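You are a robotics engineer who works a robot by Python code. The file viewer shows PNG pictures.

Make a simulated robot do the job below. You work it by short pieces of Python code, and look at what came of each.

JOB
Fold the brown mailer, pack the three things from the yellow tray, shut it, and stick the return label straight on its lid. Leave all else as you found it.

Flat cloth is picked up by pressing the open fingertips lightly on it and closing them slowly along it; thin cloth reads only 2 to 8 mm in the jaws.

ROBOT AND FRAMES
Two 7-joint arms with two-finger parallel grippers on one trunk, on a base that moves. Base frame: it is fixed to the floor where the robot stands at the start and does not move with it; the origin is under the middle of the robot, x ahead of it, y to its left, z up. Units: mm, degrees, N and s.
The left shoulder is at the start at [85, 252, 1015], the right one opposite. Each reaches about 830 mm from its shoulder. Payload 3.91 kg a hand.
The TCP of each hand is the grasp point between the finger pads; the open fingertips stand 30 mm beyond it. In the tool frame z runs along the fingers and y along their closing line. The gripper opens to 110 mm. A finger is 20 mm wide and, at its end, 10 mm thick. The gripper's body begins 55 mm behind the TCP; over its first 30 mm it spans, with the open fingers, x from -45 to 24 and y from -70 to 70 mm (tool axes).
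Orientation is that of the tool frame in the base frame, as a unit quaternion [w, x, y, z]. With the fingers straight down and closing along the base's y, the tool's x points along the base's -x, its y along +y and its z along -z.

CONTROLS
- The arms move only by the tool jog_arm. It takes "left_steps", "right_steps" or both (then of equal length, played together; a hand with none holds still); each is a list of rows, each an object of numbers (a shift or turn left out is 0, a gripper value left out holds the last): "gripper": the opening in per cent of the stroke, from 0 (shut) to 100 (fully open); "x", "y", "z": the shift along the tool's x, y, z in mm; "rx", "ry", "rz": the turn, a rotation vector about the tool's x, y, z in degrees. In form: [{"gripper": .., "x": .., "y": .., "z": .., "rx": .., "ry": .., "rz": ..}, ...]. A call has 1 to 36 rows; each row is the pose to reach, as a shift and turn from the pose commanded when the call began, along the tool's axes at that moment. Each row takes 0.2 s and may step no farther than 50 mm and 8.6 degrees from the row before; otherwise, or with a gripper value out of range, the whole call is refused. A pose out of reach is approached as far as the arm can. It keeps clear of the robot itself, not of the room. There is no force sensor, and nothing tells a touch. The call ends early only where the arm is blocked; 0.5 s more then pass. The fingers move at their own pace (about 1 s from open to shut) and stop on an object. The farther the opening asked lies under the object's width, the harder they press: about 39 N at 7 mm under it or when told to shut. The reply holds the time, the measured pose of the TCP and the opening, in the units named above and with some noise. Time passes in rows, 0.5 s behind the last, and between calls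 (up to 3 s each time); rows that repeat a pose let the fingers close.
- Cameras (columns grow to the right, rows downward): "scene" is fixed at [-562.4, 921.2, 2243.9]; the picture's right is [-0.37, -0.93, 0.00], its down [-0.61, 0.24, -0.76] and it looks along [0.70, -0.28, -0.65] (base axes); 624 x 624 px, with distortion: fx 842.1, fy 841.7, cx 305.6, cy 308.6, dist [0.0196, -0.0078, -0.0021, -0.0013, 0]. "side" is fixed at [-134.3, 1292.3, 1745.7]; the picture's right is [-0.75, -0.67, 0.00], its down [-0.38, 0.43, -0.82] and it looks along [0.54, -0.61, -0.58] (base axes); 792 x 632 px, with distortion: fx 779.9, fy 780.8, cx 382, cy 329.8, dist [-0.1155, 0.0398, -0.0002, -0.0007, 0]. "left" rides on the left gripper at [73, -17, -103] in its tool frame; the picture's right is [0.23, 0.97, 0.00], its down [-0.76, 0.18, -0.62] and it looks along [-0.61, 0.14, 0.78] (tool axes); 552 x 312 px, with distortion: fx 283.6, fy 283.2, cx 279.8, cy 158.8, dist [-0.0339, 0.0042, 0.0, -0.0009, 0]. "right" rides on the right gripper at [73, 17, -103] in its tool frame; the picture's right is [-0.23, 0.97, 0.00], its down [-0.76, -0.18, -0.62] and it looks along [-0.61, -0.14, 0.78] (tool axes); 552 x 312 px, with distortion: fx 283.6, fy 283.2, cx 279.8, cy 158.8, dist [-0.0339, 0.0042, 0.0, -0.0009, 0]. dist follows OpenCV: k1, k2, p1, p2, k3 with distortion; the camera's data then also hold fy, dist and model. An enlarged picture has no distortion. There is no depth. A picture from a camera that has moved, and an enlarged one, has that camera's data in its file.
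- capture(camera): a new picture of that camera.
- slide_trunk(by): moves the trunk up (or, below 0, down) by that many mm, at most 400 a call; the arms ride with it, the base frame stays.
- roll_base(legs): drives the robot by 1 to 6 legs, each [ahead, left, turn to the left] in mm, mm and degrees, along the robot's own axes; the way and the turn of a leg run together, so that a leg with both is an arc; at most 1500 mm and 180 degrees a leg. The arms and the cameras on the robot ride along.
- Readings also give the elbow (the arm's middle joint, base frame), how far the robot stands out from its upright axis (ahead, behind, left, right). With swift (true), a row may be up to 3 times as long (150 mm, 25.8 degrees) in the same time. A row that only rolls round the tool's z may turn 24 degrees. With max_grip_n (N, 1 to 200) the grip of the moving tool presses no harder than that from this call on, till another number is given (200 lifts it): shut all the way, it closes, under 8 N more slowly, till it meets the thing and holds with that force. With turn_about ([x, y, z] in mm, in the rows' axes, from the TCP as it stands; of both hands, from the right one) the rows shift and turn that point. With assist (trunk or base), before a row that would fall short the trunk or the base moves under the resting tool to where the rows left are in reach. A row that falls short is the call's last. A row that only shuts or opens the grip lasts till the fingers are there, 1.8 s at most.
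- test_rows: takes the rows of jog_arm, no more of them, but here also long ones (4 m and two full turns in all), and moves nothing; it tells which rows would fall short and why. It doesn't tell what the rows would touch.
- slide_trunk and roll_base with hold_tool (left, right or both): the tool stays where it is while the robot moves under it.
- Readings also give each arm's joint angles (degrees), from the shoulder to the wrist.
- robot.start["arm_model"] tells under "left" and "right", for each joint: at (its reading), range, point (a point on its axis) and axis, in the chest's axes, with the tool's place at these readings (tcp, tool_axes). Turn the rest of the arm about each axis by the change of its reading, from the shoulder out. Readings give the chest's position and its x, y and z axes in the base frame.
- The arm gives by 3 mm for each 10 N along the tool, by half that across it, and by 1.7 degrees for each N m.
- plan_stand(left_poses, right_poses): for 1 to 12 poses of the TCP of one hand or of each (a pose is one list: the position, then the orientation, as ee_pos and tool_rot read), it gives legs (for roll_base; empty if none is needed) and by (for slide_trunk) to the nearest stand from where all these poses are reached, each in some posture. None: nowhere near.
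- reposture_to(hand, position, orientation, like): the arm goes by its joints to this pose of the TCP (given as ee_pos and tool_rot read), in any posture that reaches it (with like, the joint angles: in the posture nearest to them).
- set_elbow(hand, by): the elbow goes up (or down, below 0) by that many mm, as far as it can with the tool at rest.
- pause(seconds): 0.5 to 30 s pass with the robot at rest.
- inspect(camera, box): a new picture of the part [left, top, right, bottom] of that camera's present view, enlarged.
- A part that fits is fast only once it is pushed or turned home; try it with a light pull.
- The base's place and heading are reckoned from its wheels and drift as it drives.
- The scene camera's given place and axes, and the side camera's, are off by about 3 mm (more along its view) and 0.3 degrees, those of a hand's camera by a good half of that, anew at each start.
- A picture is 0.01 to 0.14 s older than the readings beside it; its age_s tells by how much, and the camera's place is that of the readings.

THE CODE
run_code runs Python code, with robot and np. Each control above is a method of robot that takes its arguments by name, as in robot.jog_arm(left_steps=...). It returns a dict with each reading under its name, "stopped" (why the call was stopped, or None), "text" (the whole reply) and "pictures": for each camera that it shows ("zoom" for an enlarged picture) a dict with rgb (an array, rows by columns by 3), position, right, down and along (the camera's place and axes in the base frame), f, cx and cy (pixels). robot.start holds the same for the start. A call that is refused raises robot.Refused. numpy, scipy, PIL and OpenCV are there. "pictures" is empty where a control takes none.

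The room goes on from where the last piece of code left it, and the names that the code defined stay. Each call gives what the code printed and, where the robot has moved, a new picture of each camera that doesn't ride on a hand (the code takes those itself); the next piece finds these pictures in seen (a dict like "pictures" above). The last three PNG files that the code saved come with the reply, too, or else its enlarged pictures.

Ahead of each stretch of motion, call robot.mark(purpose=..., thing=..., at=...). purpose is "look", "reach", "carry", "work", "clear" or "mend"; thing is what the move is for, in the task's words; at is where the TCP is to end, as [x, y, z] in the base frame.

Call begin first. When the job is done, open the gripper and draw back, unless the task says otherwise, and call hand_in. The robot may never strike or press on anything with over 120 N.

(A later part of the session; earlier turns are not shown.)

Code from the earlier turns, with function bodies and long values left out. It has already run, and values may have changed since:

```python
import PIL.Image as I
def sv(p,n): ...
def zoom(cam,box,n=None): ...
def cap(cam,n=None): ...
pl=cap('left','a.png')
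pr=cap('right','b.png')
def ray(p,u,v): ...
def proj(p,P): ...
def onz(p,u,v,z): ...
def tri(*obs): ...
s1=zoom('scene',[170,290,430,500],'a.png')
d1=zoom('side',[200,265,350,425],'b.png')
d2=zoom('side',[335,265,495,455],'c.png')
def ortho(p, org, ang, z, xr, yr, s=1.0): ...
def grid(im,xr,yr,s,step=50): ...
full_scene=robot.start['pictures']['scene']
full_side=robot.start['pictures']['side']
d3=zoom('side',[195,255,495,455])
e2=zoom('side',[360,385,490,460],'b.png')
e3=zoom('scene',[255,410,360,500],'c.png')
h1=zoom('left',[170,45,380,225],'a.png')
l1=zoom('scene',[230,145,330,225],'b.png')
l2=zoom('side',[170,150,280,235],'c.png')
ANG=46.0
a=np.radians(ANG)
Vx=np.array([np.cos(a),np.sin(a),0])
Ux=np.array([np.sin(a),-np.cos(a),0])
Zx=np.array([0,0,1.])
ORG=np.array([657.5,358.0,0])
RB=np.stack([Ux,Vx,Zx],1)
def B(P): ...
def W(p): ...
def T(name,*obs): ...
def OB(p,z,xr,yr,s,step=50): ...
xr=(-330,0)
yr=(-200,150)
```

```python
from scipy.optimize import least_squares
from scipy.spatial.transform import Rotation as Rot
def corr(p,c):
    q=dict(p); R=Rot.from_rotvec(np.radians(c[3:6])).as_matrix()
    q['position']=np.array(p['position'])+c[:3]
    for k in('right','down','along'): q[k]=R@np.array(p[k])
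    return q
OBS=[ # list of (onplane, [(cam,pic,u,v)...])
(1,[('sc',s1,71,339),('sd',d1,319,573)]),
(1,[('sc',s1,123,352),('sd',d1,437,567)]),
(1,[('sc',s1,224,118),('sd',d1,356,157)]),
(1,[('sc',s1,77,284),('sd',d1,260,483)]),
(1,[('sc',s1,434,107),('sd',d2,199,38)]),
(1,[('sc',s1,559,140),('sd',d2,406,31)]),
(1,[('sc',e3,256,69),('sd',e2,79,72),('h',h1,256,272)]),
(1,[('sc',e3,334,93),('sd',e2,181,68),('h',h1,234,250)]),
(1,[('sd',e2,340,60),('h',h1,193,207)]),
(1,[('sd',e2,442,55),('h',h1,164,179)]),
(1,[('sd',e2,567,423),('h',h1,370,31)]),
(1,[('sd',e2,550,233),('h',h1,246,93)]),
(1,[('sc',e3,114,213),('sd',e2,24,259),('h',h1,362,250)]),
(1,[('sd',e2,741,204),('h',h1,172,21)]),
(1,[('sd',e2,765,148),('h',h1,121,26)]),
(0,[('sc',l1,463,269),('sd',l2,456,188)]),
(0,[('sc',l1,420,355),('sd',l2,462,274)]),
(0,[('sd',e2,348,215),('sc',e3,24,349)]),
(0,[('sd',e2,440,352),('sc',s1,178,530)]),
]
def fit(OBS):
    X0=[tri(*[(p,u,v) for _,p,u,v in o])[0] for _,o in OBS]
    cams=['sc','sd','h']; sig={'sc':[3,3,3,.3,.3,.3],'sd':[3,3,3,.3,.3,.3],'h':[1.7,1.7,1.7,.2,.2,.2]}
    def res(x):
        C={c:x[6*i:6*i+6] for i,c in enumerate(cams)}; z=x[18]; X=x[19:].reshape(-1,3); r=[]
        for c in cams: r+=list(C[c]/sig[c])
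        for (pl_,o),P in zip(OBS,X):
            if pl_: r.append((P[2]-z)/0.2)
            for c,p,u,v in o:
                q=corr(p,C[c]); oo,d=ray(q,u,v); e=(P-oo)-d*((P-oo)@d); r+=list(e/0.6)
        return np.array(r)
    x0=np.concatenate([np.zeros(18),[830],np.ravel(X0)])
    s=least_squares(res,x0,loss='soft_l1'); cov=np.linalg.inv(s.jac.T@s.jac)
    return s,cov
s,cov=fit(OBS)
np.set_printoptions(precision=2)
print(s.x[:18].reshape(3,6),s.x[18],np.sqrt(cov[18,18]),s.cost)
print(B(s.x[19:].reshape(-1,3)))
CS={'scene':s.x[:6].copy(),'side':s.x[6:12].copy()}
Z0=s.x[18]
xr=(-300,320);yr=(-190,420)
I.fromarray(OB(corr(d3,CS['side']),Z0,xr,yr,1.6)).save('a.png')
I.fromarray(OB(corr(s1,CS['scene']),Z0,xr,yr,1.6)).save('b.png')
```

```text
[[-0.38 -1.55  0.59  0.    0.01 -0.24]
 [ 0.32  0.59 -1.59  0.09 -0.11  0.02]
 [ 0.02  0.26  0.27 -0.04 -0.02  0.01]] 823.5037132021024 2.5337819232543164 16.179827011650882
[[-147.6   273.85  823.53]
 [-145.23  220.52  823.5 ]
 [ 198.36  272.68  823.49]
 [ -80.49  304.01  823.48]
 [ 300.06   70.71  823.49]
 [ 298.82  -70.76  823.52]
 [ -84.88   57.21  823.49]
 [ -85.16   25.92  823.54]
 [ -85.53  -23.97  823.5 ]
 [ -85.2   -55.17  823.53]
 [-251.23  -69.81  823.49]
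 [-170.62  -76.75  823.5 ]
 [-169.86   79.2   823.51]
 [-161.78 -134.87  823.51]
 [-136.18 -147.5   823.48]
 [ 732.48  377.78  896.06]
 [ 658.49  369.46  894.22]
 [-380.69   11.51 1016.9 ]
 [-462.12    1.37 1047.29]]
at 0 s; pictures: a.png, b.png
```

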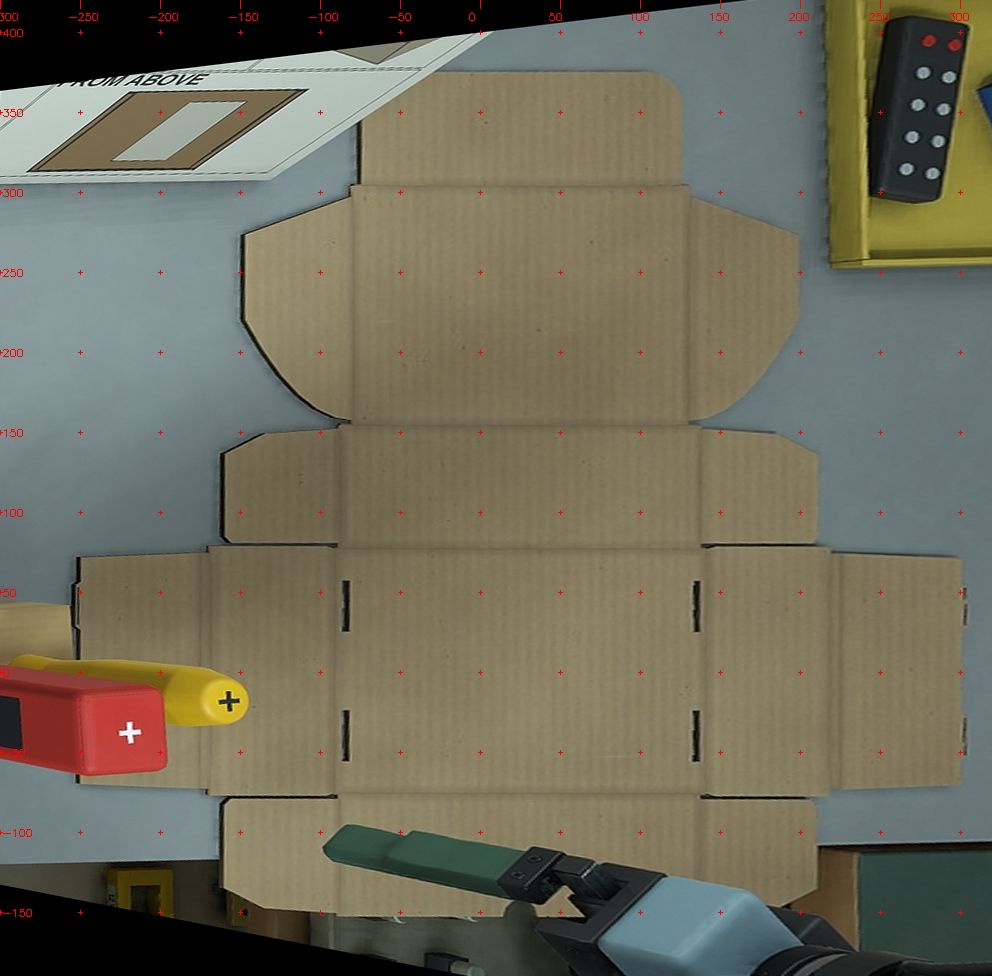

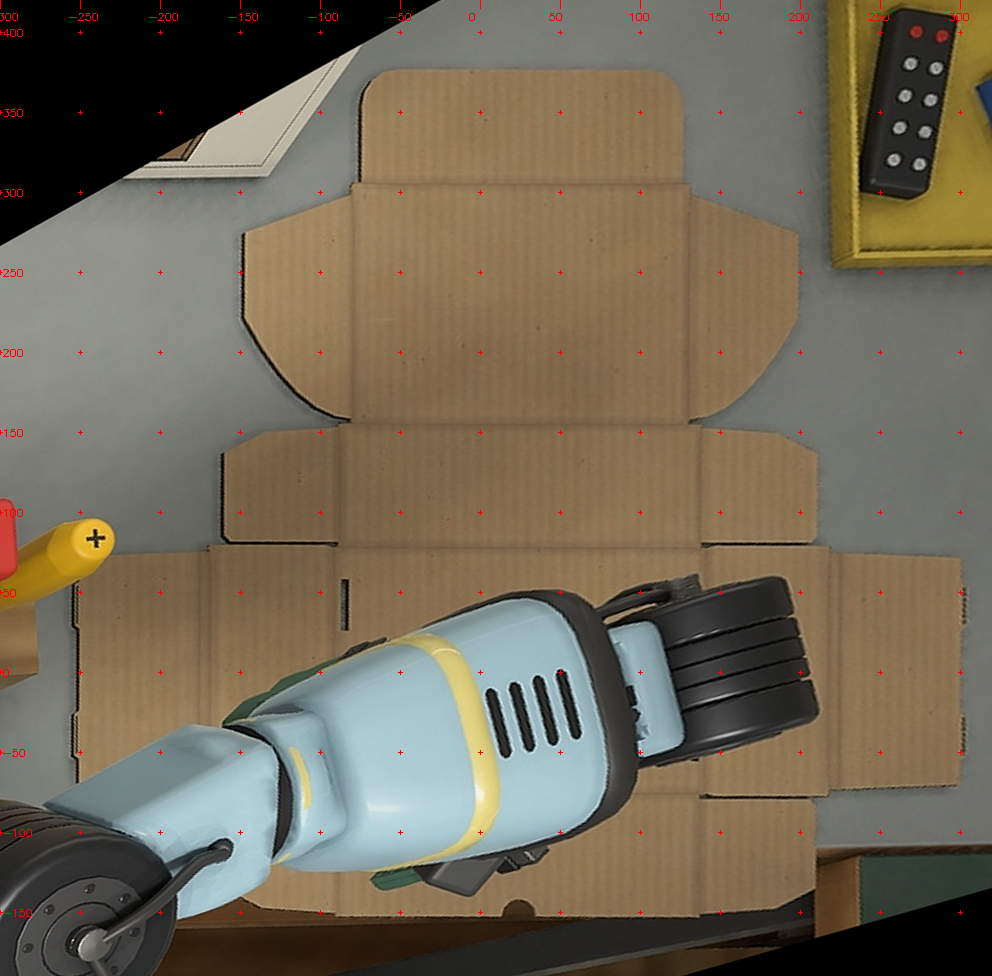

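```python
ORG=W([24.5,0.7,0]); ZT=820.3
def C(p,cam): return corr(p,CS[cam])
fs=C(full_scene,'scene'); fd=C(full_side,'side')
def plane(p,a,b):
    o,d1_=ray(p,*a);_,d2_=ray(p,*b);n=np.cross(d1_,d2_);return o,n/np.linalg.norm(n)
# shelf lower front edge
o,n=plane(fs,(0,402),(352,0))
for uv in [(123,608),(185,300),(247,0)]:
    oo,d=ray(fd,*uv); t=((o-oo)@n)/(d@n); print('shelf',B(oo+t*d))
def OB(p,z,xr,yr,s,step=50): return grid(ortho(p,ORG[:2],ANG,z,xr,yr,s),xr,yr,s,step)
xr=(-700,900);yr=(-700,620)
I.fromarray(OB(fs,ZT,xr,yr,.65,100)).save('a.png')
I.fromarray(OB(fd,ZT,xr,yr,.65,100)).save('b.png')
print('robot',B([0,0,0]))
def quat(R):
    q=Rot.from_matrix(R).as_quat(); return [float(q[3]),float(q[0]),float(q[1]),float(q[2])]
def qmat(q): return Rot.from_quat([q[1],q[2],q[3],q[0]]).as_matrix()
def ori(z,x):
    z=np.array(z,float);z/=np.linalg.norm(z);x=np.array(x,float);x=x-z*(x@z);x/=np.linalg.norm(x);return np.stack([x,np.cross(z,x),z],1)
def pose(p,R): return [float(v) for v in W(p)]+quat(RB@R)
Rd=ori([0,0,-1],[0,-1,0])
def standB(legs):
    x,y,h=robot.start['robot x, y, heading']
    for a_,l_,t_ in legs:
        c,s_=np.cos(np.radians(h)),np.sin(np.radians(h)); x+=a_*c-l_*s_; y+=a_*s_+l_*c; h+=t_
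    return B([x,y,0])[:2],h-ANG
for Lp,Rp in [([[-100,0,850]],[[100,0,850]]),([[-100,100,850],[100,100,850]],[[100,100,850],[-100,100,850]]),([[-100,200,850]],[[300,350,850]]),(None,[[300,350,850]]),([[0,400,850]],None),([[0,500,850]],None),(None,[[690,380,900]])]:
    kw={}
    if Lp: kw['left_poses']=[pose(p,Rd) for p in Lp]
    if Rp: kw['right_poses']=[pose(p,Rd) for p in Rp]
    r=robot.plan_stand(**kw); print(r['text'], standB(r['legs']) if r.get('legs') is not None else None)
```

```text
shelf [-977.59  247.01 1376.02]
shelf [-679.52  248.7  1386.25]
shelf [ 421.86  273.04 1400.96]
robot [-248.78 -714.96    0.  ]
legs: [[225.0, 300.0, 0.0]]
by: 0.0 (array([-291.09, -344.33]), -46.1)
legs: [[375.0, 225.0, 0.0], [0.0, 0.0, 15.0]]
by: 100.0 (array([-131.01, -294.36]), -31.1)
legs: [[450.0, 150.0, 0.0], [0.0, 0.0, 60.0]]
by: 100.0 (array([ -24.96, -296.4 ]), 13.899999999999999)
legs: [[450.0, 150.0, 0.0], [0.0, 0.0, 60.0]]
by: 0.0 (array([ -24.96, -296.4 ]), 13.899999999999999)
legs: [[375.0, 150.0, 0.0], [0.0, 0.0, -15.0]]
by: 100.0 (array([ -79. , -348.4]), -61.1)
legs: [[450.0, 150.0, 0.0], [0.0, 0.0, -30.0]]
by: 200.0 (array([ -24.96, -296.4 ]), -76.1)
legs: None
by: None None
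at 0 s; pictures: scene, side, a.png, b.png
```

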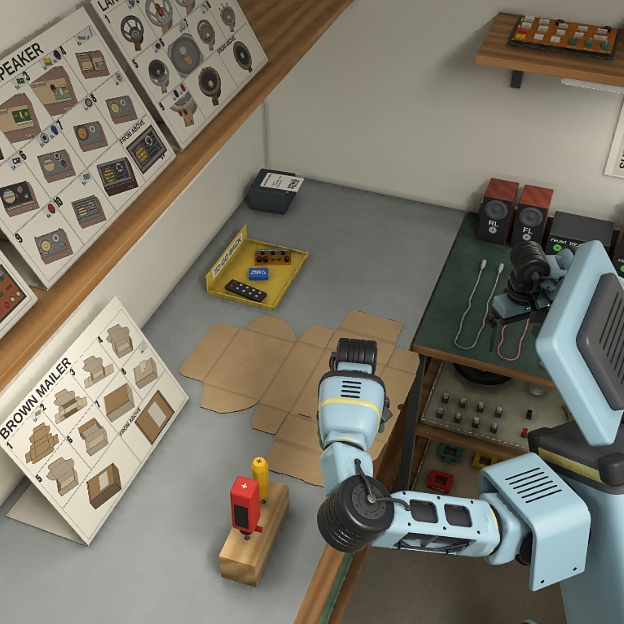

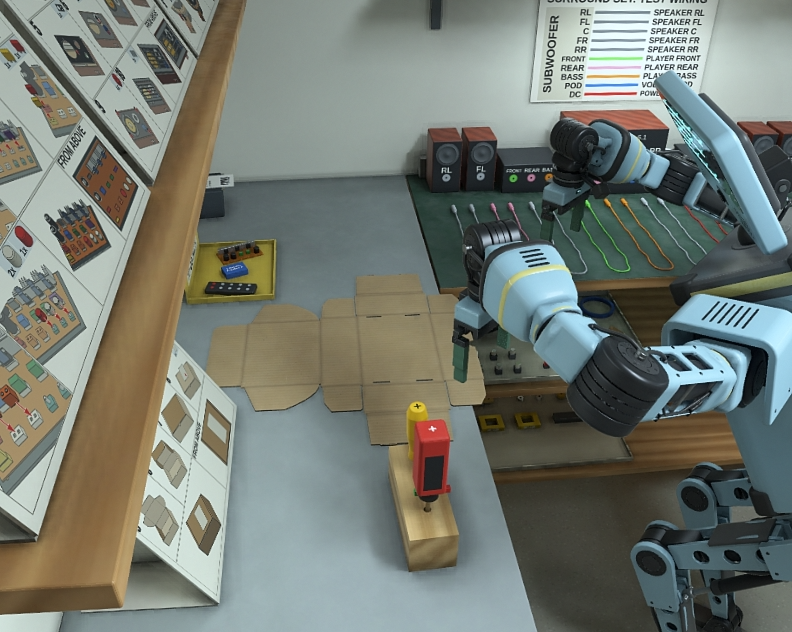

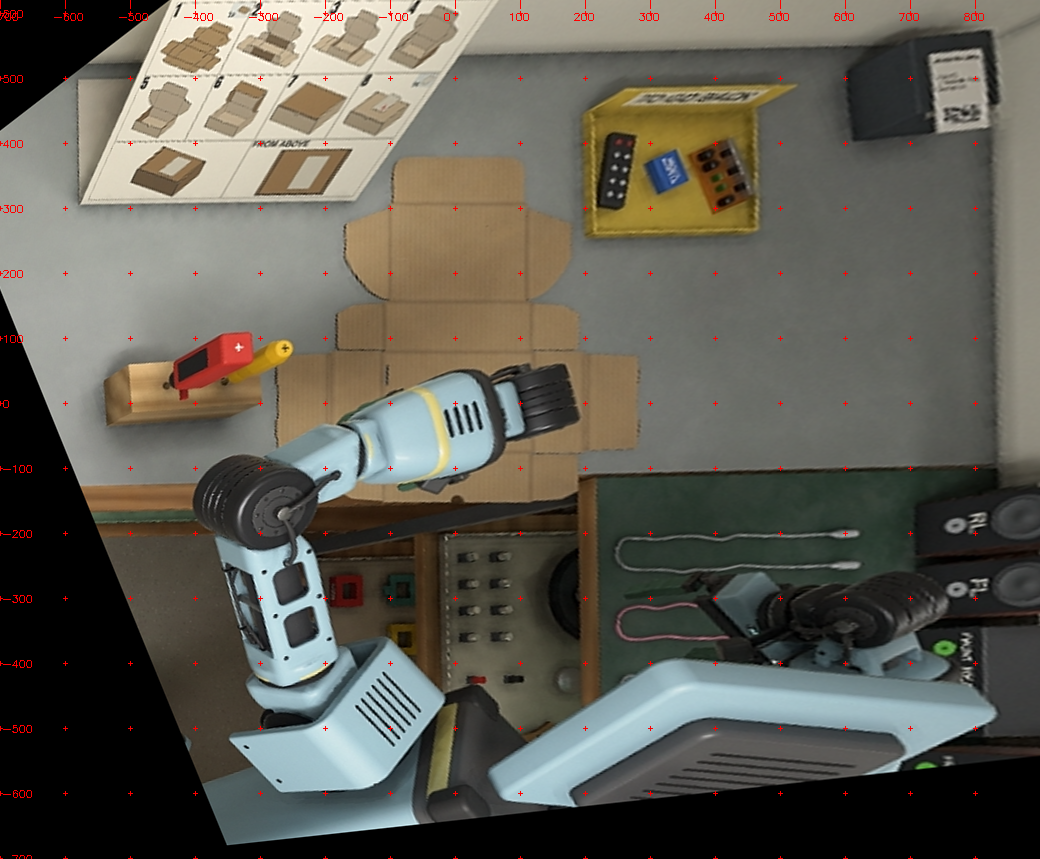

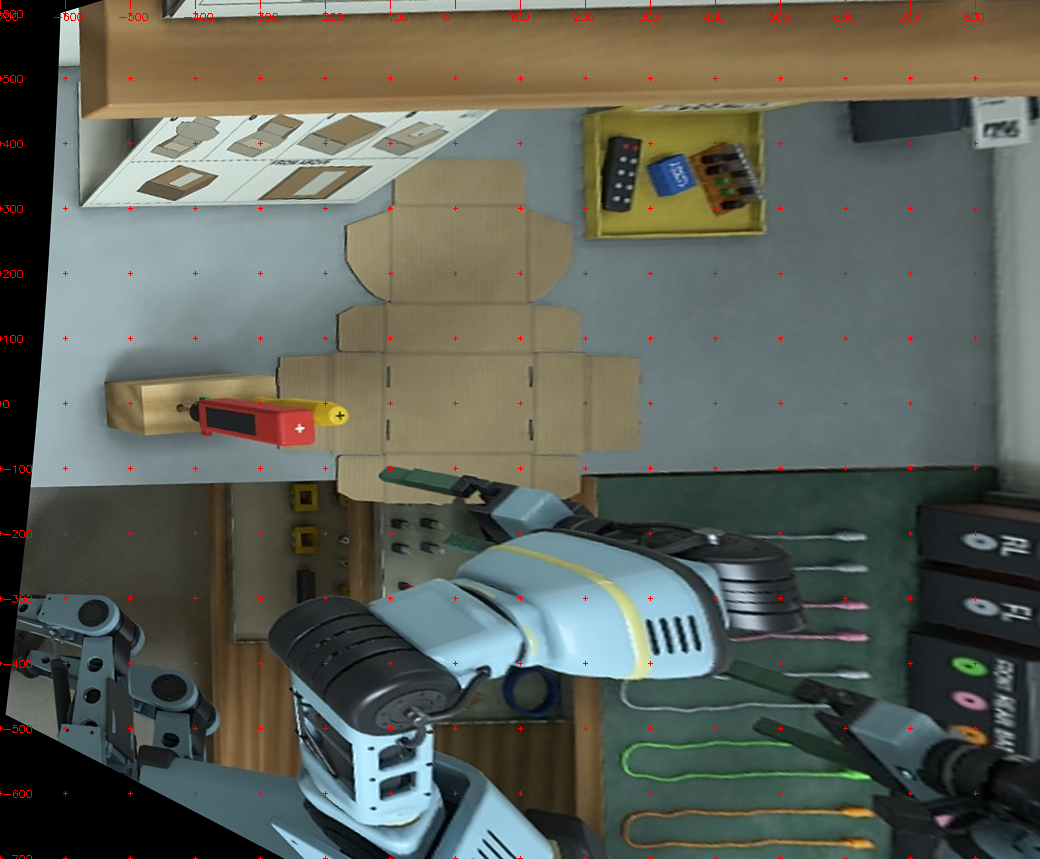

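```python
k1=zoom('side',[492,392,792,632],'a.png')
k2=zoom('scene',[290,440,624,624],'b.png')
k3=zoom('side',[492,40,792,330],'c.png')
for uv in [(500,490),(640,474)]: 
    for z in (0,100,200,300): print(uv,z,B(onz(fd,*uv,z)))
```

```text
(500, 490) 0 [ 360.99 -351.35    0.  ]
(500, 490) 100 [ 269.01 -324.21  100.  ]
(500, 490) 200 [ 177.03 -297.07  200.  ]
(500, 490) 300 [  85.05 -269.93  300.  ]
(640, 474) 0 [ 387.16 -801.51    0.  ]
(640, 474) 100 [ 293.68 -748.56  100.  ]
(640, 474) 200 [ 200.2  -695.61  200.  ]
(640, 474) 300 [ 106.72 -642.66  300.  ]
at 0 s; pictures: a.png, b.png, c.png
```

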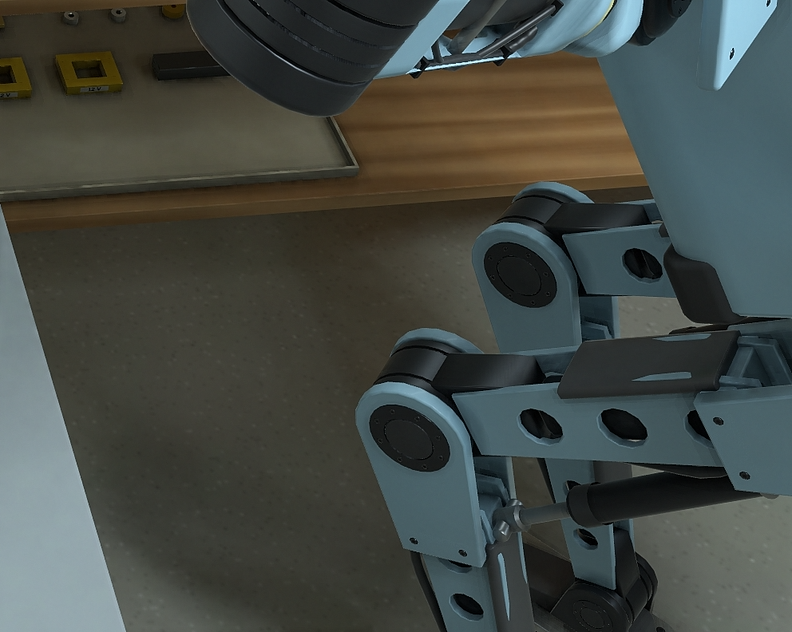

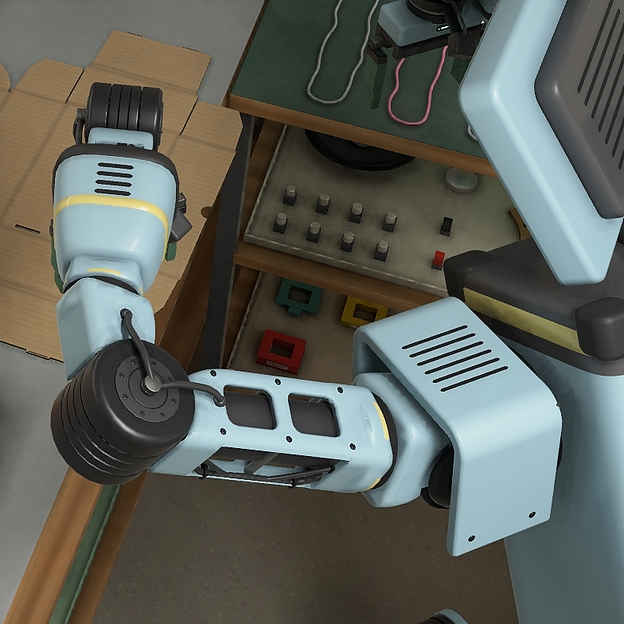

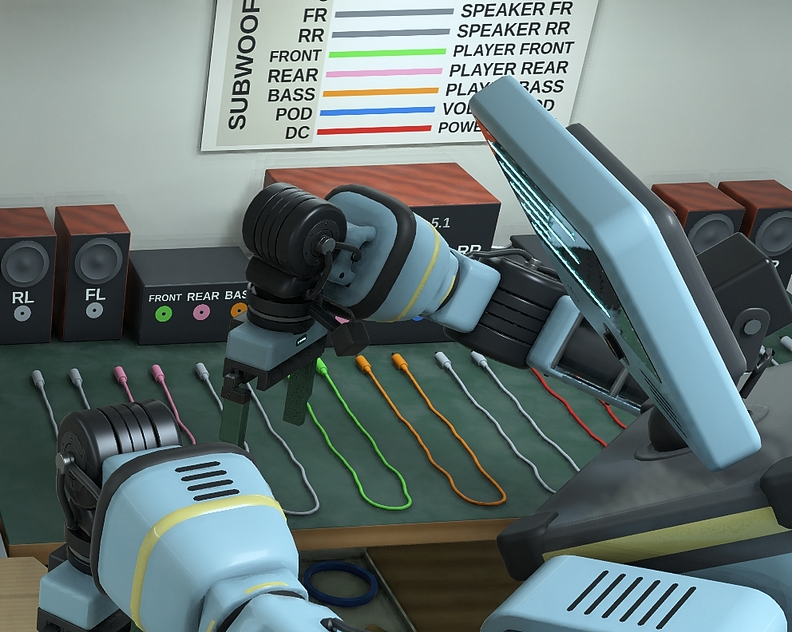

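```python
AM=robot.start['arm_model']
def rotv(v):
    th=np.linalg.norm(v)
    if th<1e-12: return np.eye(3)
    k=v/th;K=np.array([[0,-k[2],k[1]],[k[2],0,-k[0]],[-k[1],k[0],0]]);return np.eye(3)+np.sin(th)*K+(1-np.cos(th))*K@K
for hnd in AM:
    m=AM[hnd]; m['A']=np.array(m['axis'],float); m['A']/=np.linalg.norm(m['A'],axis=1)[:,None]; m['P']=np.array(m['point'],float)
    u_,_,v_=np.linalg.svd(np.array(m['tool_axes']).T); m['R0']=u_@v_; m['rg']=np.array(m['range'],float)
def fk(hnd,q):
    m=AM[hnd];R=np.eye(3);t=np.zeros(3);pts=[];axs=[]
    for i in range(7):
        pts.append(R@m['P'][i]+t);axs.append(R@m['A'][i])
        Ri=rotv(m['A'][i]*np.radians(q[i]-m['at'][i])); t=t+R@(m['P'][i]-Ri@m['P'][i]); R=R@Ri
    return R@np.array(m['tcp'])+t,R@m['R0'],np.array(pts),np.array(axs)
def ik(hnd,p,R,q0,it=80,center=0.02):
    m=AM[hnd];q=np.array(q0,float);mid=m['rg'].mean(1);half=(m['rg'][:,1]-m['rg'][:,0])/2
    for k in range(it):
        t,Rc,pts,axs=fk(hnd,q)
        e=np.concatenate([(p-t)/200,Rot.from_matrix(R@Rc.T).as_rotvec()])
        J=np.vstack([np.cross(axs,t-pts).T/200,axs.T])
        Jp=J.T@np.linalg.inv(J@J.T+2e-3*np.eye(6))
        x=(q-mid)/half
        dq=Jp@e+(np.eye(7)-np.linalg.pinv(J)@J)@(-x**5*(0.3 if k<it-10 else 0))
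        n=np.abs(dq).max()
        if n>0.3:dq*=0.3/n
        q=np.clip(q+np.degrees(dq),m['rg'][:,0],m['rg'][:,1])
    t,Rc,pts,axs=fk(hnd,q)
    return q,np.linalg.norm(p-t)+200*np.linalg.norm(Rot.from_matrix(R@Rc.T).as_rotvec()),pts
st=robot.start
Rc_=np.array(st['chest axes']).T
for hnd in('left','right'):
    t,R,pts,_=fk(hnd,st[hnd+'_joint angles']); print(Rc_@t+st['chest position'],st[hnd+'_ee_pos'],Rc_@pts[3]+st['chest position'])
# knees
for uv,y in [((647,557),150),((689,496),-60)]:
    o,d=ray(fd,*uv); print(o+d*(y-o[1])/d[1])
j1=zoom('right',[330,60,552,210],'a.png')
j2=zoom('side',[405,235,485,315],'b.png')
j3=zoom('scene',[385,300,455,370],'c.png')
```

```text
[415.65 428.67 994.91] [415.7, 430.3, 994.8] [ 137.11  555.13 1143.13]
[ 532.03  -10.73 1000.79] [531.8, -9.6, 1000.8] [ 414.98 -265.16 1060.48]
[141.85 150.   428.4 ]
[144.5  -60.   440.74]
at 0 s; pictures: a.png, b.png, c.png
```

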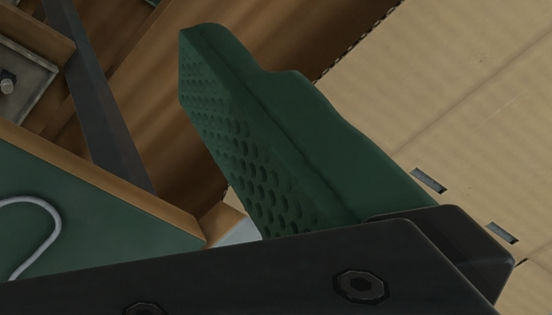

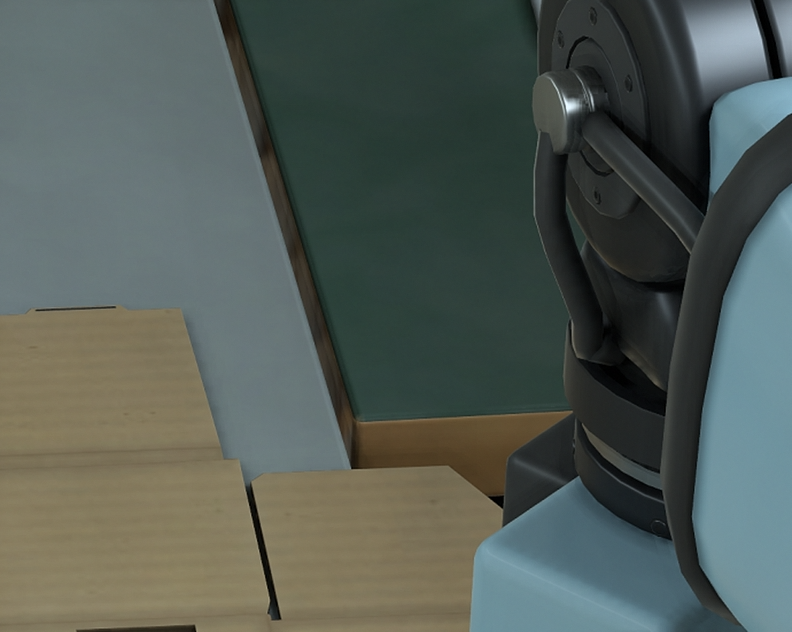

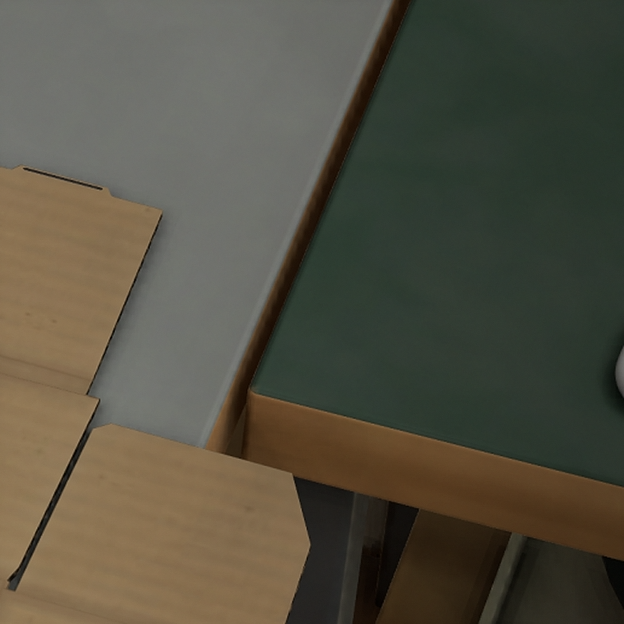

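```python
T('green corner',(j1,206,242),(C(j2,'side'),358,421),(C(j3,'scene'),253,391))
T('green corner 2',(j1,206,242),(C(j2,'side'),358,421))
T('green corner 3',(C(j3,'scene'),253,391),(C(j2,'side'),358,421))
T('ear tip',(C(j3,'scene'),292,473),(C(j2,'side'),448,466))
T('inner corner',(C(j3,'scene'),162,208),(C(j2,'side'),182,309))
for uv in [(429,181),(502,233)]: print(B(onz(j1,*uv,823.5)))
for p,uv in [(C(j2,'side'),(350,465)),(C(j2,'side'),(214,0)),(C(j3,'scene'),(204,447)),(C(j3,'scene'),(392,0)),(pl,(200,62)),(pl,(290,0))]: print(B(onz(p,*uv,ZT)))
xr=(-330,320);yr=(-250,150)
I.fromarray(OB(pr,823.5,xr,yr,1.5)).save('a.png')
I.fromarray(OB(pl,823.5,xr,yr,1.5)).save('b.png')
```

```text
green corner [ 216.83 -116.07  817.93] [2.3, 1.5, 0.8]
green corner 2 [ 216.57 -116.14  817.63] [1.9, 1.9]
green corner 3 [ 218.02 -115.56  818.29] [0.4, 0.4]
ear tip [ 185.3  -136.08  823.07] [0.3, 0.3]
inner corner [274.88 -71.36 823.77] [0.3, 0.3]
[107.38 -45.14 823.5 ]
[107.97  34.83 823.5 ]
[ 192.65 -109.55  820.3 ]
[ 466.91 -103.43  820.3 ]
[ 188.67 -110.28  820.3 ]
[ 392.95 -105.64  820.3 ]
[-169.   -139.14  820.3 ]
[-272.05 -137.48  820.3 ]
at 0 s; pictures: a.png, b.png
```

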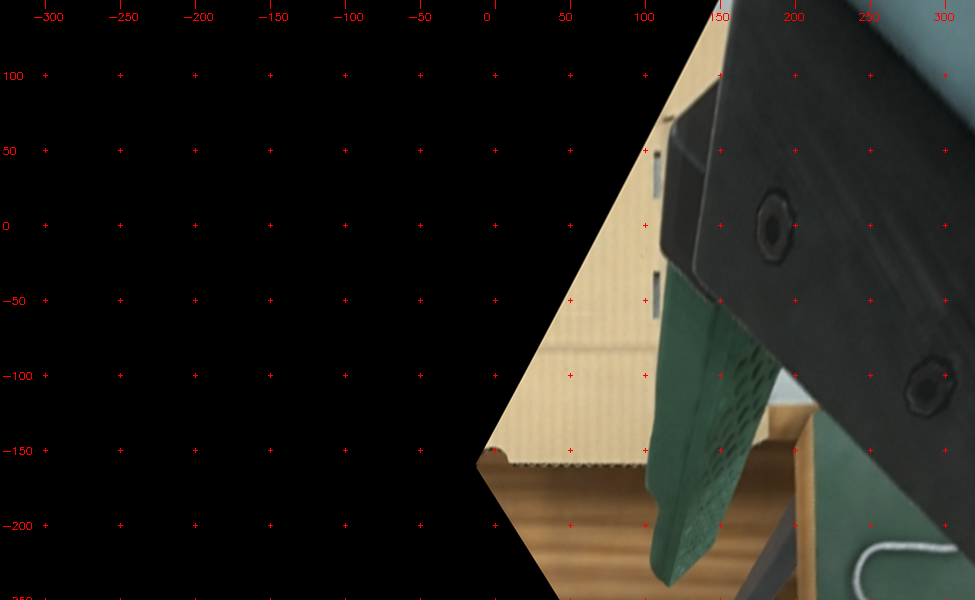

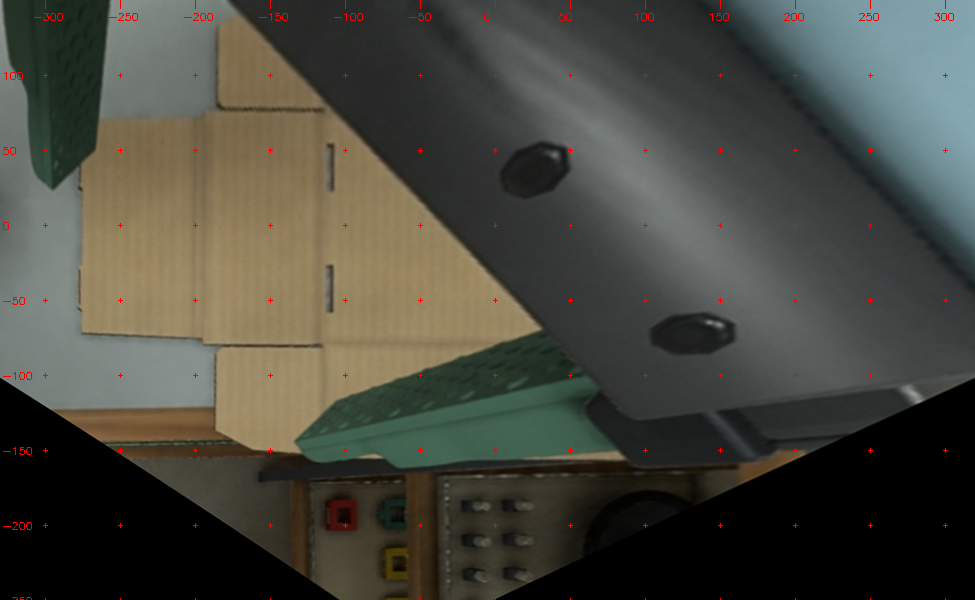

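```python
def dirv(yaw,pitch):
    # yaw: from +V toward +U (deg); pitch: down from horizontal
    y,p=np.radians(yaw),np.radians(pitch); return np.array([np.sin(y)*np.cos(p),np.cos(y)*np.cos(p),-np.sin(p)])
def OR(yaw,pitch,roll=0):
    # roll 0: closing line horizontal, camera (tool +x) on the upper / far side ; roll 180: camera beneath / near side
    z=dirv(yaw,pitch); x=dirv(yaw,pitch-90); R=np.stack([x,np.cross(z,x),z],1)
    return R@rotv(np.array([0,0,np.radians(roll)]))
def tip2tcp(tip,R): return np.array([tip[0],tip[1],tip[2]+ZT])-30*R[:,2]
KP={'left':[((-30,-65,3),OR(0,60,0)),((-30,-139,3),OR(0,60,0)),((-40,-60,3),OR(0,90,0)),((-170,-135,-12),OR(10,40,0)),((-113,-74,20),OR(0,90,0)),((-180,15,45),OR(70,65,0))],
'right':[((120,161,10),OR(-60,30,0)),((120,-52,150),OR(-70,30,0)),((60,-205,-15),OR(-30,40,0)),((170,-135,-12),OR(0,45,0)),((113,-74,20),OR(0,90,0)),((180,15,45),OR(-70,65,0))]}
def chest(U,V,hd,by,cx=None,tilt=None):
    tilt=np.radians(35-0.146*by if tilt is None else tilt); cx=68-0.2*by if cx is None else cx
    f=dirv(hd,0); l=np.array([-f[1],f[0],0])
    R=np.stack([f*np.cos(tilt)-Zx*np.sin(tilt),l,f*np.sin(tilt)+Zx*np.cos(tilt)],1)
    return np.array([U,V,1027.+by])+cx*f,R
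Q0={'left':[[23,111,27,111,115,-95,30],[60,30,-20,90,30,-60,0],[50,40,30,90,-60,60,0],[50,40,-30,90,60,-60,100]],'right':[[130,7,-66,77,-90,115,-108],[60,30,20,90,-30,60,0],[50,40,-30,90,60,-60,0],[50,40,30,90,-60,60,-100]]}
def best(hnd,p,R,ch,seeds=None):
    c,Rc=ch; out=[]
    for q0 in (seeds or Q0[hnd]):
        q,e,pts=ik(hnd,Rc.T@(p-c),Rc.T@R,q0,it=50)
        m=AM[hnd]['rg']; mg=np.minimum(q-m[:,0],m[:,1]-q).min()
        out.append((e>2,-mg,e,q,pts))
    out.sort(key=lambda t:(t[0],t[1] if not t[0] else t[2])); return out[0]
import time;t0=time.time()
for stn in [(-60,-480,0,0),(-60,-480,0,120),(-60,-480,0,220),(-60,-540,0,120),(-60,-420,0,120)]:
    ch=chest(*stn); print(stn)
    for hnd in KP:
        for tip,R in KP[hnd]:
            f,mg,e,q,pts=best(hnd,tip2tcp(tip,R),R,ch)
            print('  ',hnd,tip,'err %.0f mg %.0f'%(e,-mg),q.round(),'wrist(chest)',pts[5].round(),'elb',(ch[1]@pts[3]+ch[0]).round())
print(time.time()-t0)
```

```text
-99. 123.  69. -91. -61.] wrist(chest) [202. -30. 125.] elb [-312.  -68. 1080.]
   left (-30, -139, 3) err 0 mg 12 [ 140.   -2.  -98.  132. -106.   94.  134.] wrist(chest) [141. -30.  83.] elb [-270.  -75. 1099.]
   left (-40, -60, 3) err 0 mg 29 [133.  11. -94. 106. -83.  86.  94.] wrist(chest) [279. -20. 215.] elb [-348.  -67. 1062.]
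   left (-170, -135, -12) err 142 mg 0 [  87.   33.  -88.  144.    5. -115.  -95.] wrist(chest) [234. 111.  -2.] elb [-469. -162.  835.]
   left (-113, -74, 20) err 0 mg 26 [135.  24. -92. 118. -81.  88.  94.] wrist(chest) [258.  53. 221.] elb [-421.  -84. 1068.]
   left (-180, 15, 45) err 0 mg 27 [119.  47. -74. 117. -88.  77.  -1.] wrist(chest) [302. 207. 258.] elb [-538. -150.  998.]
   right (120, 161, 10) err 0 mg 49 [ 81.  45. -38.  95. -89.  55. -34.] wrist(chest) [ 441. -345.  203.] elb [ 416. -202.  861.]
   right (120, -52, 150) err 0 mg 10 [ 88.  79. -36. 134. 117. -50. 159.] wrist(chest) [ 211. -359.  213.] elb [ 515. -316.  985.]
   right (60, -205, -15) err 480 mg 0 [ -66.  -11.  -44.  144. -164.   51.  -64.] wrist(chest) [  25.  -72. -181.] elb [ 109. -717. 1056.]
   right (170, -135, -12) err 337 mg 0 [  49.   77.  -42.  144. -163.  100.   83.] wrist(chest) [ 267. -317.   19.] elb [ 512. -351.  932.]
   right (113, -74, 20) err 0 mg 16 [131.  46. -88. 128.  97. -93. -98.] wrist(chest) [ 258. -173.  221.] elb [ 413. -146. 1042.]
   right (180, 15, 45) err 0 mg 28 [112.  64. -65. 116. -81.  81. -19.] wrist(chest) [ 302. -327.  258.] elb [ 480. -228.  989.]
(-60, -480, 0, 120)
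   left (-30, -65, 3) err 0 mg 27 [ 104.    4. -110.  116. -130.   87.  119.] wrist(chest) [289. -30. -49.] elb [-309.  -84. 1109.]
   left (-30, -139, 3) err 0 mg 20 [ 105.   -2. -113.  124.   51.  -93.  -48.] wrist(chest) [218. -30. -71.] elb [-273.  -86. 1113.]
   left (-40, -60, 3) err 0 mg 33 [ 102.   10. -101.  100.  -97.   79.   91.] wrist(chest) [390. -20.  14.] elb [-341.  -86. 1105.]
   left (-170, -135, -12) err 11 mg 0 [  32.   38.  -74.  144.  -22.  -92. -114.] wrist(chest) [ 192.  138. -152.] elb [-496. -339.  873.]
   left (-113, -74, 20) err 0 mg 31 [ 104.   23. -100.  113.  -98.   80.   91.] wrist(chest) [371.  53.  26.] elb [-416. -100. 1116.]
   left (-180, 15, 45) err 0 mg 32 [  84.   45.  -74.  112. -103.   70.   -7.] wrist(chest) [425. 207.  47.] elb [-529. -180. 1048.]
   right (120, 161, 10) err 0 mg 65 [ 64.  43. -55.  79. -74.  41. -56.] wrist(chest) [ 541. -345.  -46.] elb [ 403. -218.  975.]
   right (120, -52, 150) err 0 mg 14 [ 30.  56.  -8. 130.  95. -61. 150.] wrist(chest) [ 324. -359.   32.] elb [ 466. -348.  962.]
   right (60, -205, -15) err 106 mg 0 [ -36.   -9.  -11.  144. -164.   59.  -40.] wrist(chest) [ 150. -192. -212.] elb [ 132. -664.  924.]
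   right (170, -135, -12) err 79 mg 0 [ 36.  63. -72. 144. -10. -86. -97.] wrist(chest) [ 223. -241. -156.] elb [ 475. -351.  976.]
   right (113, -74, 20) err 0 mg 22 [  98.   45.  -95.  122. -102.   84.   78.] wrist(chest) [ 371. -173.   26.] elb [ 406. -164. 1097.]
   right (180, 15, 45) err 0 mg 33 [ 73.  60. -60. 111. -95.  72. -26.] wrist(chest) [ 425. -327.   47.] elb [ 467. -252. 1046.]
(-60, -480, 0, 220)
   left (-30, -65, 3) err 0 mg 25 [ 58.   9. -97. 102.  24. -90. -83.] wrist(chest) [ 292.  -30. -219.] elb [-336. -165. 1052.]
   left (-30, -139, 3) err 0 mg 18 [  73.    2. -118.  112. -146.   89.  124.] wrist(chest) [ 218.  -30. -222.] elb [-295. -128. 1117.]
   left (-40, -60, 3) err 0 mg 32 [ 69.   9. -96.  87.  67. -80. -99.] wrist(chest) [ 406.  -20. -184.] elb [-333. -132. 1109.]
   left (-170, -135, -12) err 0 mg 18 [  15.   39.  -76.  126.  -28.  -74. -104.] wrist(chest) [ 170.  139. -289.] elb [-499. -372.  976.]
   left (-113, -74, 20) err 0 mg 38 [  74.   21. -100.  101. -111.   77.   84.] wrist(chest) [ 391.   53. -167.] elb [-406. -134. 1138.]
   left (-180, 15, 45) err 0 mg 44 [  56.   40.  -71.  100. -111.   64.  -16.] wrist(chest) [ 448.  207. -160.] elb [-505. -213. 1089.]
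   right (120, 161, 10) err 0 mg 53 [ 46.  31. -55.  55. -63.  42. -81.] wrist(chest) [ 537. -345. -280.] elb [ 345. -219. 1043.]
   right (120, -52, 150) err 0 mg 25 [  8.  49. -14. 119. -90.  57. -46.] wrist(chest) [ 347. -359. -149.] elb [ 438. -387. 1025.]
   right (60, -205, -15) err 0 mg 12 [-44.  -7.  -6. 132.  24. -45. 134.] wrist(chest) [ 120. -204. -295.] elb [ 146. -655.  998.]
   right (170, -135, -12) err 0 mg 12 [ 15.  56. -73. 132. -19. -72. -94.] wrist(chest) [ 179. -230. -274.] elb [ 453. -384. 1044.]
   right (113, -74, 20) err 0 mg 34 [  66.   41.  -91.  110. -115.   80.   72.] wrist(chest) [ 391. -173. -167.] elb [ 389. -195. 1125.]
   right (180, 15, 45) err 0 mg 45 [  46.   52.  -57.   99. -104.   66.  -34.] wrist(chest) [ 448. -327. -160.] elb [ 439. -272. 1093.]
(-60, -540, 0, 120)
   left (-30, -65, 3) err 0 mg 30 [ 103.    7. -108.  106. -129.   81.  108.] wrist(chest) [346. -30. -31.] elb [-323. -145. 1106.]
   left (-30, -139, 3) err 0 mg 26 [ 104.    3. -111.  117. -130.   88.  121.] wrist(chest) [276. -30. -53.] elb [-304. -144. 1110.]
   left (-40, -60, 3) err 0 mg 32 [  99.    9.  -96.   87.   82.  -83. -101.] wrist(chest) [447. -20.  32.] elb [-333. -148. 1087.]
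   left (-170, -135, -12) err 0 mg 5 [  50.   40.  -80.  139.   -9.  -89. -106.] wrist(chest) [ 245.  139. -130.] elb [-505. -326.  914.]
   left (-113, -74, 20) err 0 mg 35 [104.  21. -99. 100. -95.  80.  80.] wrist(chest) [429.  53.  44.] elb [-405. -157. 1116.]
   left (-180, 15, 45) err 0 mg 46 [ 88.  40. -76.  97. -98.  69. -16.] wrist(chest) [482. 207.  65.] elb [-503. -216. 1056.]
   right (120, 161, 10) err 0 mg 56 [ 71.  33. -54.  59. -70.  47. -66.] wrist(chest) [ 598. -345.  -28.] elb [ 354. -232.  980.]
   right (120, -52, 150) err 0 mg 26 [ 45.  55. -23. 118. -82.  60. -34.] wrist(chest) [ 381. -359.   50.] elb [ 460. -360.  978.]
   right (60, -205, -15) err 43 mg 0 [-19. -11.  -8. 144.  13. -70. 145.] wrist(chest) [ 209. -199. -165.] elb [ 127. -648.  861.]
   right (170, -135, -12) err 0 mg 0 [ 51.  61. -76. 144.   1. -82. -97.] wrist(chest) [ 251. -230. -113.] elb [ 468. -367.  988.]
   right (113, -74, 20) err 0 mg 34 [102.  41. -97. 110. -98.  81.  70.] wrist(chest) [ 429. -173.   44.] elb [ 387. -207. 1111.]
   right (180, 15, 45) err 0 mg 48 [ 88.  54. -77.  96. -88.  67. -32.] wrist(chest) [ 482. -327.   65.] elb [ 445. -269. 1076.]
(-60, -420, 0, 120)
   left (-30, -65, 3) err 0 mg 21 [ 104.   -0. -112.  123.   51.  -92.  -51.] wrist(chest) [232. -30. -67.] elb [-283.  -26. 1109.]
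   left (-30, -139, 3) err 0 mg 14 [ 102.   -9. -114.  130. -127.   99.  143.] wrist(chest) [161. -30. -89.] elb [-234.  -34. 1100.]
   left (-40, -60, 3) err 0 mg 33 [ 100.   10. -100.  111.   79.  -82.  -78.] wrist(chest) [333. -20.  -4.] elb [-343.  -28. 1094.]
   left (-170, -135, -12) err 53 mg 0 [  12.   36.  -70.  144.  -37.  -88. -123.] wrist(chest) [ 144.  134. -191.] elb [-486. -374.  856.]
   left (-113, -74, 20) err 0 mg 20 [ 104.   23. -102.  124. -100.   81.  102.] wrist(chest) [314.  53.   8.] elb [-415.  -40. 1114.]
   left (-180, 15, 45) err 0 mg 19 [  80.   50.  -73.  125. -107.   71.    1.] wrist(chest) [367. 207.  29.] elb [-548. -143. 1040.]
   right (120, 161, 10) err 0 mg 49 [ 43.  40. -29.  95. -94.  51. -46.] wrist(chest) [ 483. -345.  -64.] elb [ 397. -221.  914.]
   right (120, -52, 150) err 0 mg 3 [ 12.  62.   4. 141.  96. -55. 152.] wrist(chest) [ 267. -359.   14.] elb [ 487. -342.  985.]
   right (60, -205, -15) err 129 mg 0 [  96.  -10. -147.  144. -164.  115.  154.] wrist(chest) [ 117. -108. -188.] elb [ 115.  -44. 1051.]
   right (170, -135, -12) err 141 mg 0 [ 17.  65. -68. 144. -25. -87. -99.] wrist(chest) [ 174. -253. -205.] elb [ 482. -348.  976.]
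   right (113, -74, 20) err 0 mg 10 [  96.   48.  -95.  134. -105.   86.   88.] wrist(chest) [ 314. -173.    8.] elb [ 417. -115. 1091.]
   right (180, 15, 45) err 0 mg 21 [ 62.  66. -52. 123. -98.  72. -20.] wrist(chest) [ 367. -327.   29.] elb [ 486. -233. 1042.]
14.657655000686646
at 0 s; pictures: none, as the robot has not moved
```

```python
robot.mark(purpose='reach',thing='brown mailer',at=[float(v) for v in W([-40,-65,1000])])
r=robot.slide_trunk(by=200); print(r['text']); LAST=r
```

```text
time_s: 3.0
left_ee_pos: [417.0, 431.4, 1193.0]
left_tool_rot: [0.001, 0.0, 1.0, -0.003]
left_opening: 110.0
left_joint angles: [-1.7, 123.3, 23.1, 101.4, 121.4, -85.2, 22.2]
left_elbow: [120.4, 524.7, 1392.3]
right_ee_pos: [533.6, -9.8, 1199.2]
right_tool_rot: [-0.002, 0.0, 1.0, 0.001]
right_opening: 110.1
right_joint angles: [117.5, 4.1, -75.3, 62.1, -87.2, 108.5, -120.1]
right_elbow: [360.9, -248.4, 1288.7]
trunk travel left (down, up): [-475.0, 39.0]
robot x, y, heading: [1.6, -3.6, -0.1]
stands out: [584.0, 280.0, 602.0, 322.0]
chest position: [17.2, -0.1, 1224.6]
chest axes: [[0.9582, -0.0001, -0.2862], [0.0, 1.0, -0.0001], [0.2862, 0.0001, 0.9582]]
at 3 s; pictures: scene, side
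```

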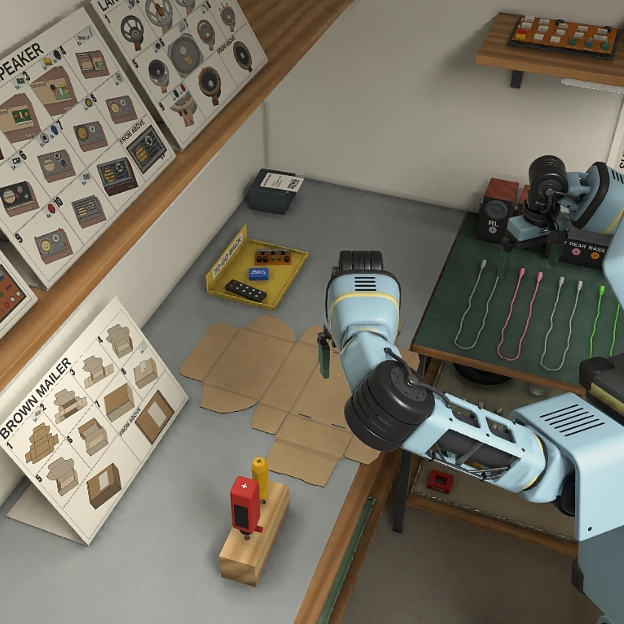

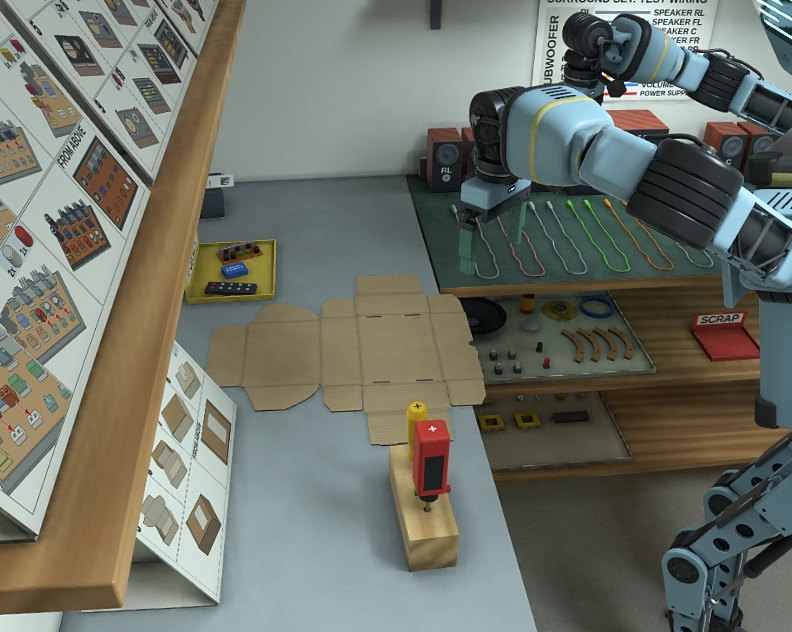

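```python
pl1=cap('left'); pr1=cap('right')
sd_flat=zoom('side',[195,255,495,455]); sc_flat=zoom('scene',[170,290,430,500])
def arcleg(U,V,hd,r):
    x,y,h=r['robot x, y, heading']; t=W([U,V,0])[:2]-[x,y]; hr=np.radians(h)
    d=np.array([[np.cos(hr),np.sin(hr)],[-np.sin(hr),np.cos(hr)]])@t
    th=np.radians(ANG-hd-h)
    if abs(th)>1e-3:
        M=np.array([[np.sin(th),-(1-np.cos(th))],[1-np.cos(th),np.sin(th)]])/th; d=np.linalg.solve(M,d)
    return [float(d[0]),float(d[1]),float(np.degrees(th))]
leg=arcleg(-65,-535,0,LAST); print(leg)
r=robot.roll_base(legs=[leg]); print(r['text']); LAST=r
print(B(list(r['robot x, y, heading'][:2])+[0]),B(r['left_ee_pos']),B(r['right_ee_pos']))
pl2=cap('left','a.png'); pr2=cap('right','b.png')
```

```text
[244.00872657098924, -97.30965493105326, 46.1]
time_s: 5.7
left_ee_pos: [222.8, 602.5, 1195.5]
left_tool_rot: [0.0, -0.403, 0.915, 0.001]
left_opening: 110.0
left_joint angles: [-1.6, 123.6, 23.1, 101.5, 121.2, -85.2, 22.4]
left_elbow: [-42.9, 447.2, 1394.7]
right_ee_pos: [624.9, 388.6, 1199.7]
right_tool_rot: [0.0, -0.403, 0.915, 0.002]
right_opening: 110.1
right_joint angles: [117.6, 4.2, -75.2, 62.4, -87.2, 108.6, -119.9]
right_elbow: [684.1, 104.3, 1288.2]
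trunk travel left (down, up): [-473.0, 41.0]
robot x, y, heading: [254.6, 3.2, 47.3]
stands out: [582.0, 280.0, 601.0, 323.0]
chest position: [268.5, 15.6, 1224.9]
chest axes: [[0.6484, 0.7059, -0.2851], [-0.7365, 0.6764, -0.0002], [0.1927, 0.2101, 0.9585]]
[ -67.86 -535.8     0.  ] [-507.04 -126.79 1195.5 ] [ -69.21   -1.33 1199.7 ]
at 6 s; pictures: scene, side, a.png, b.png
```

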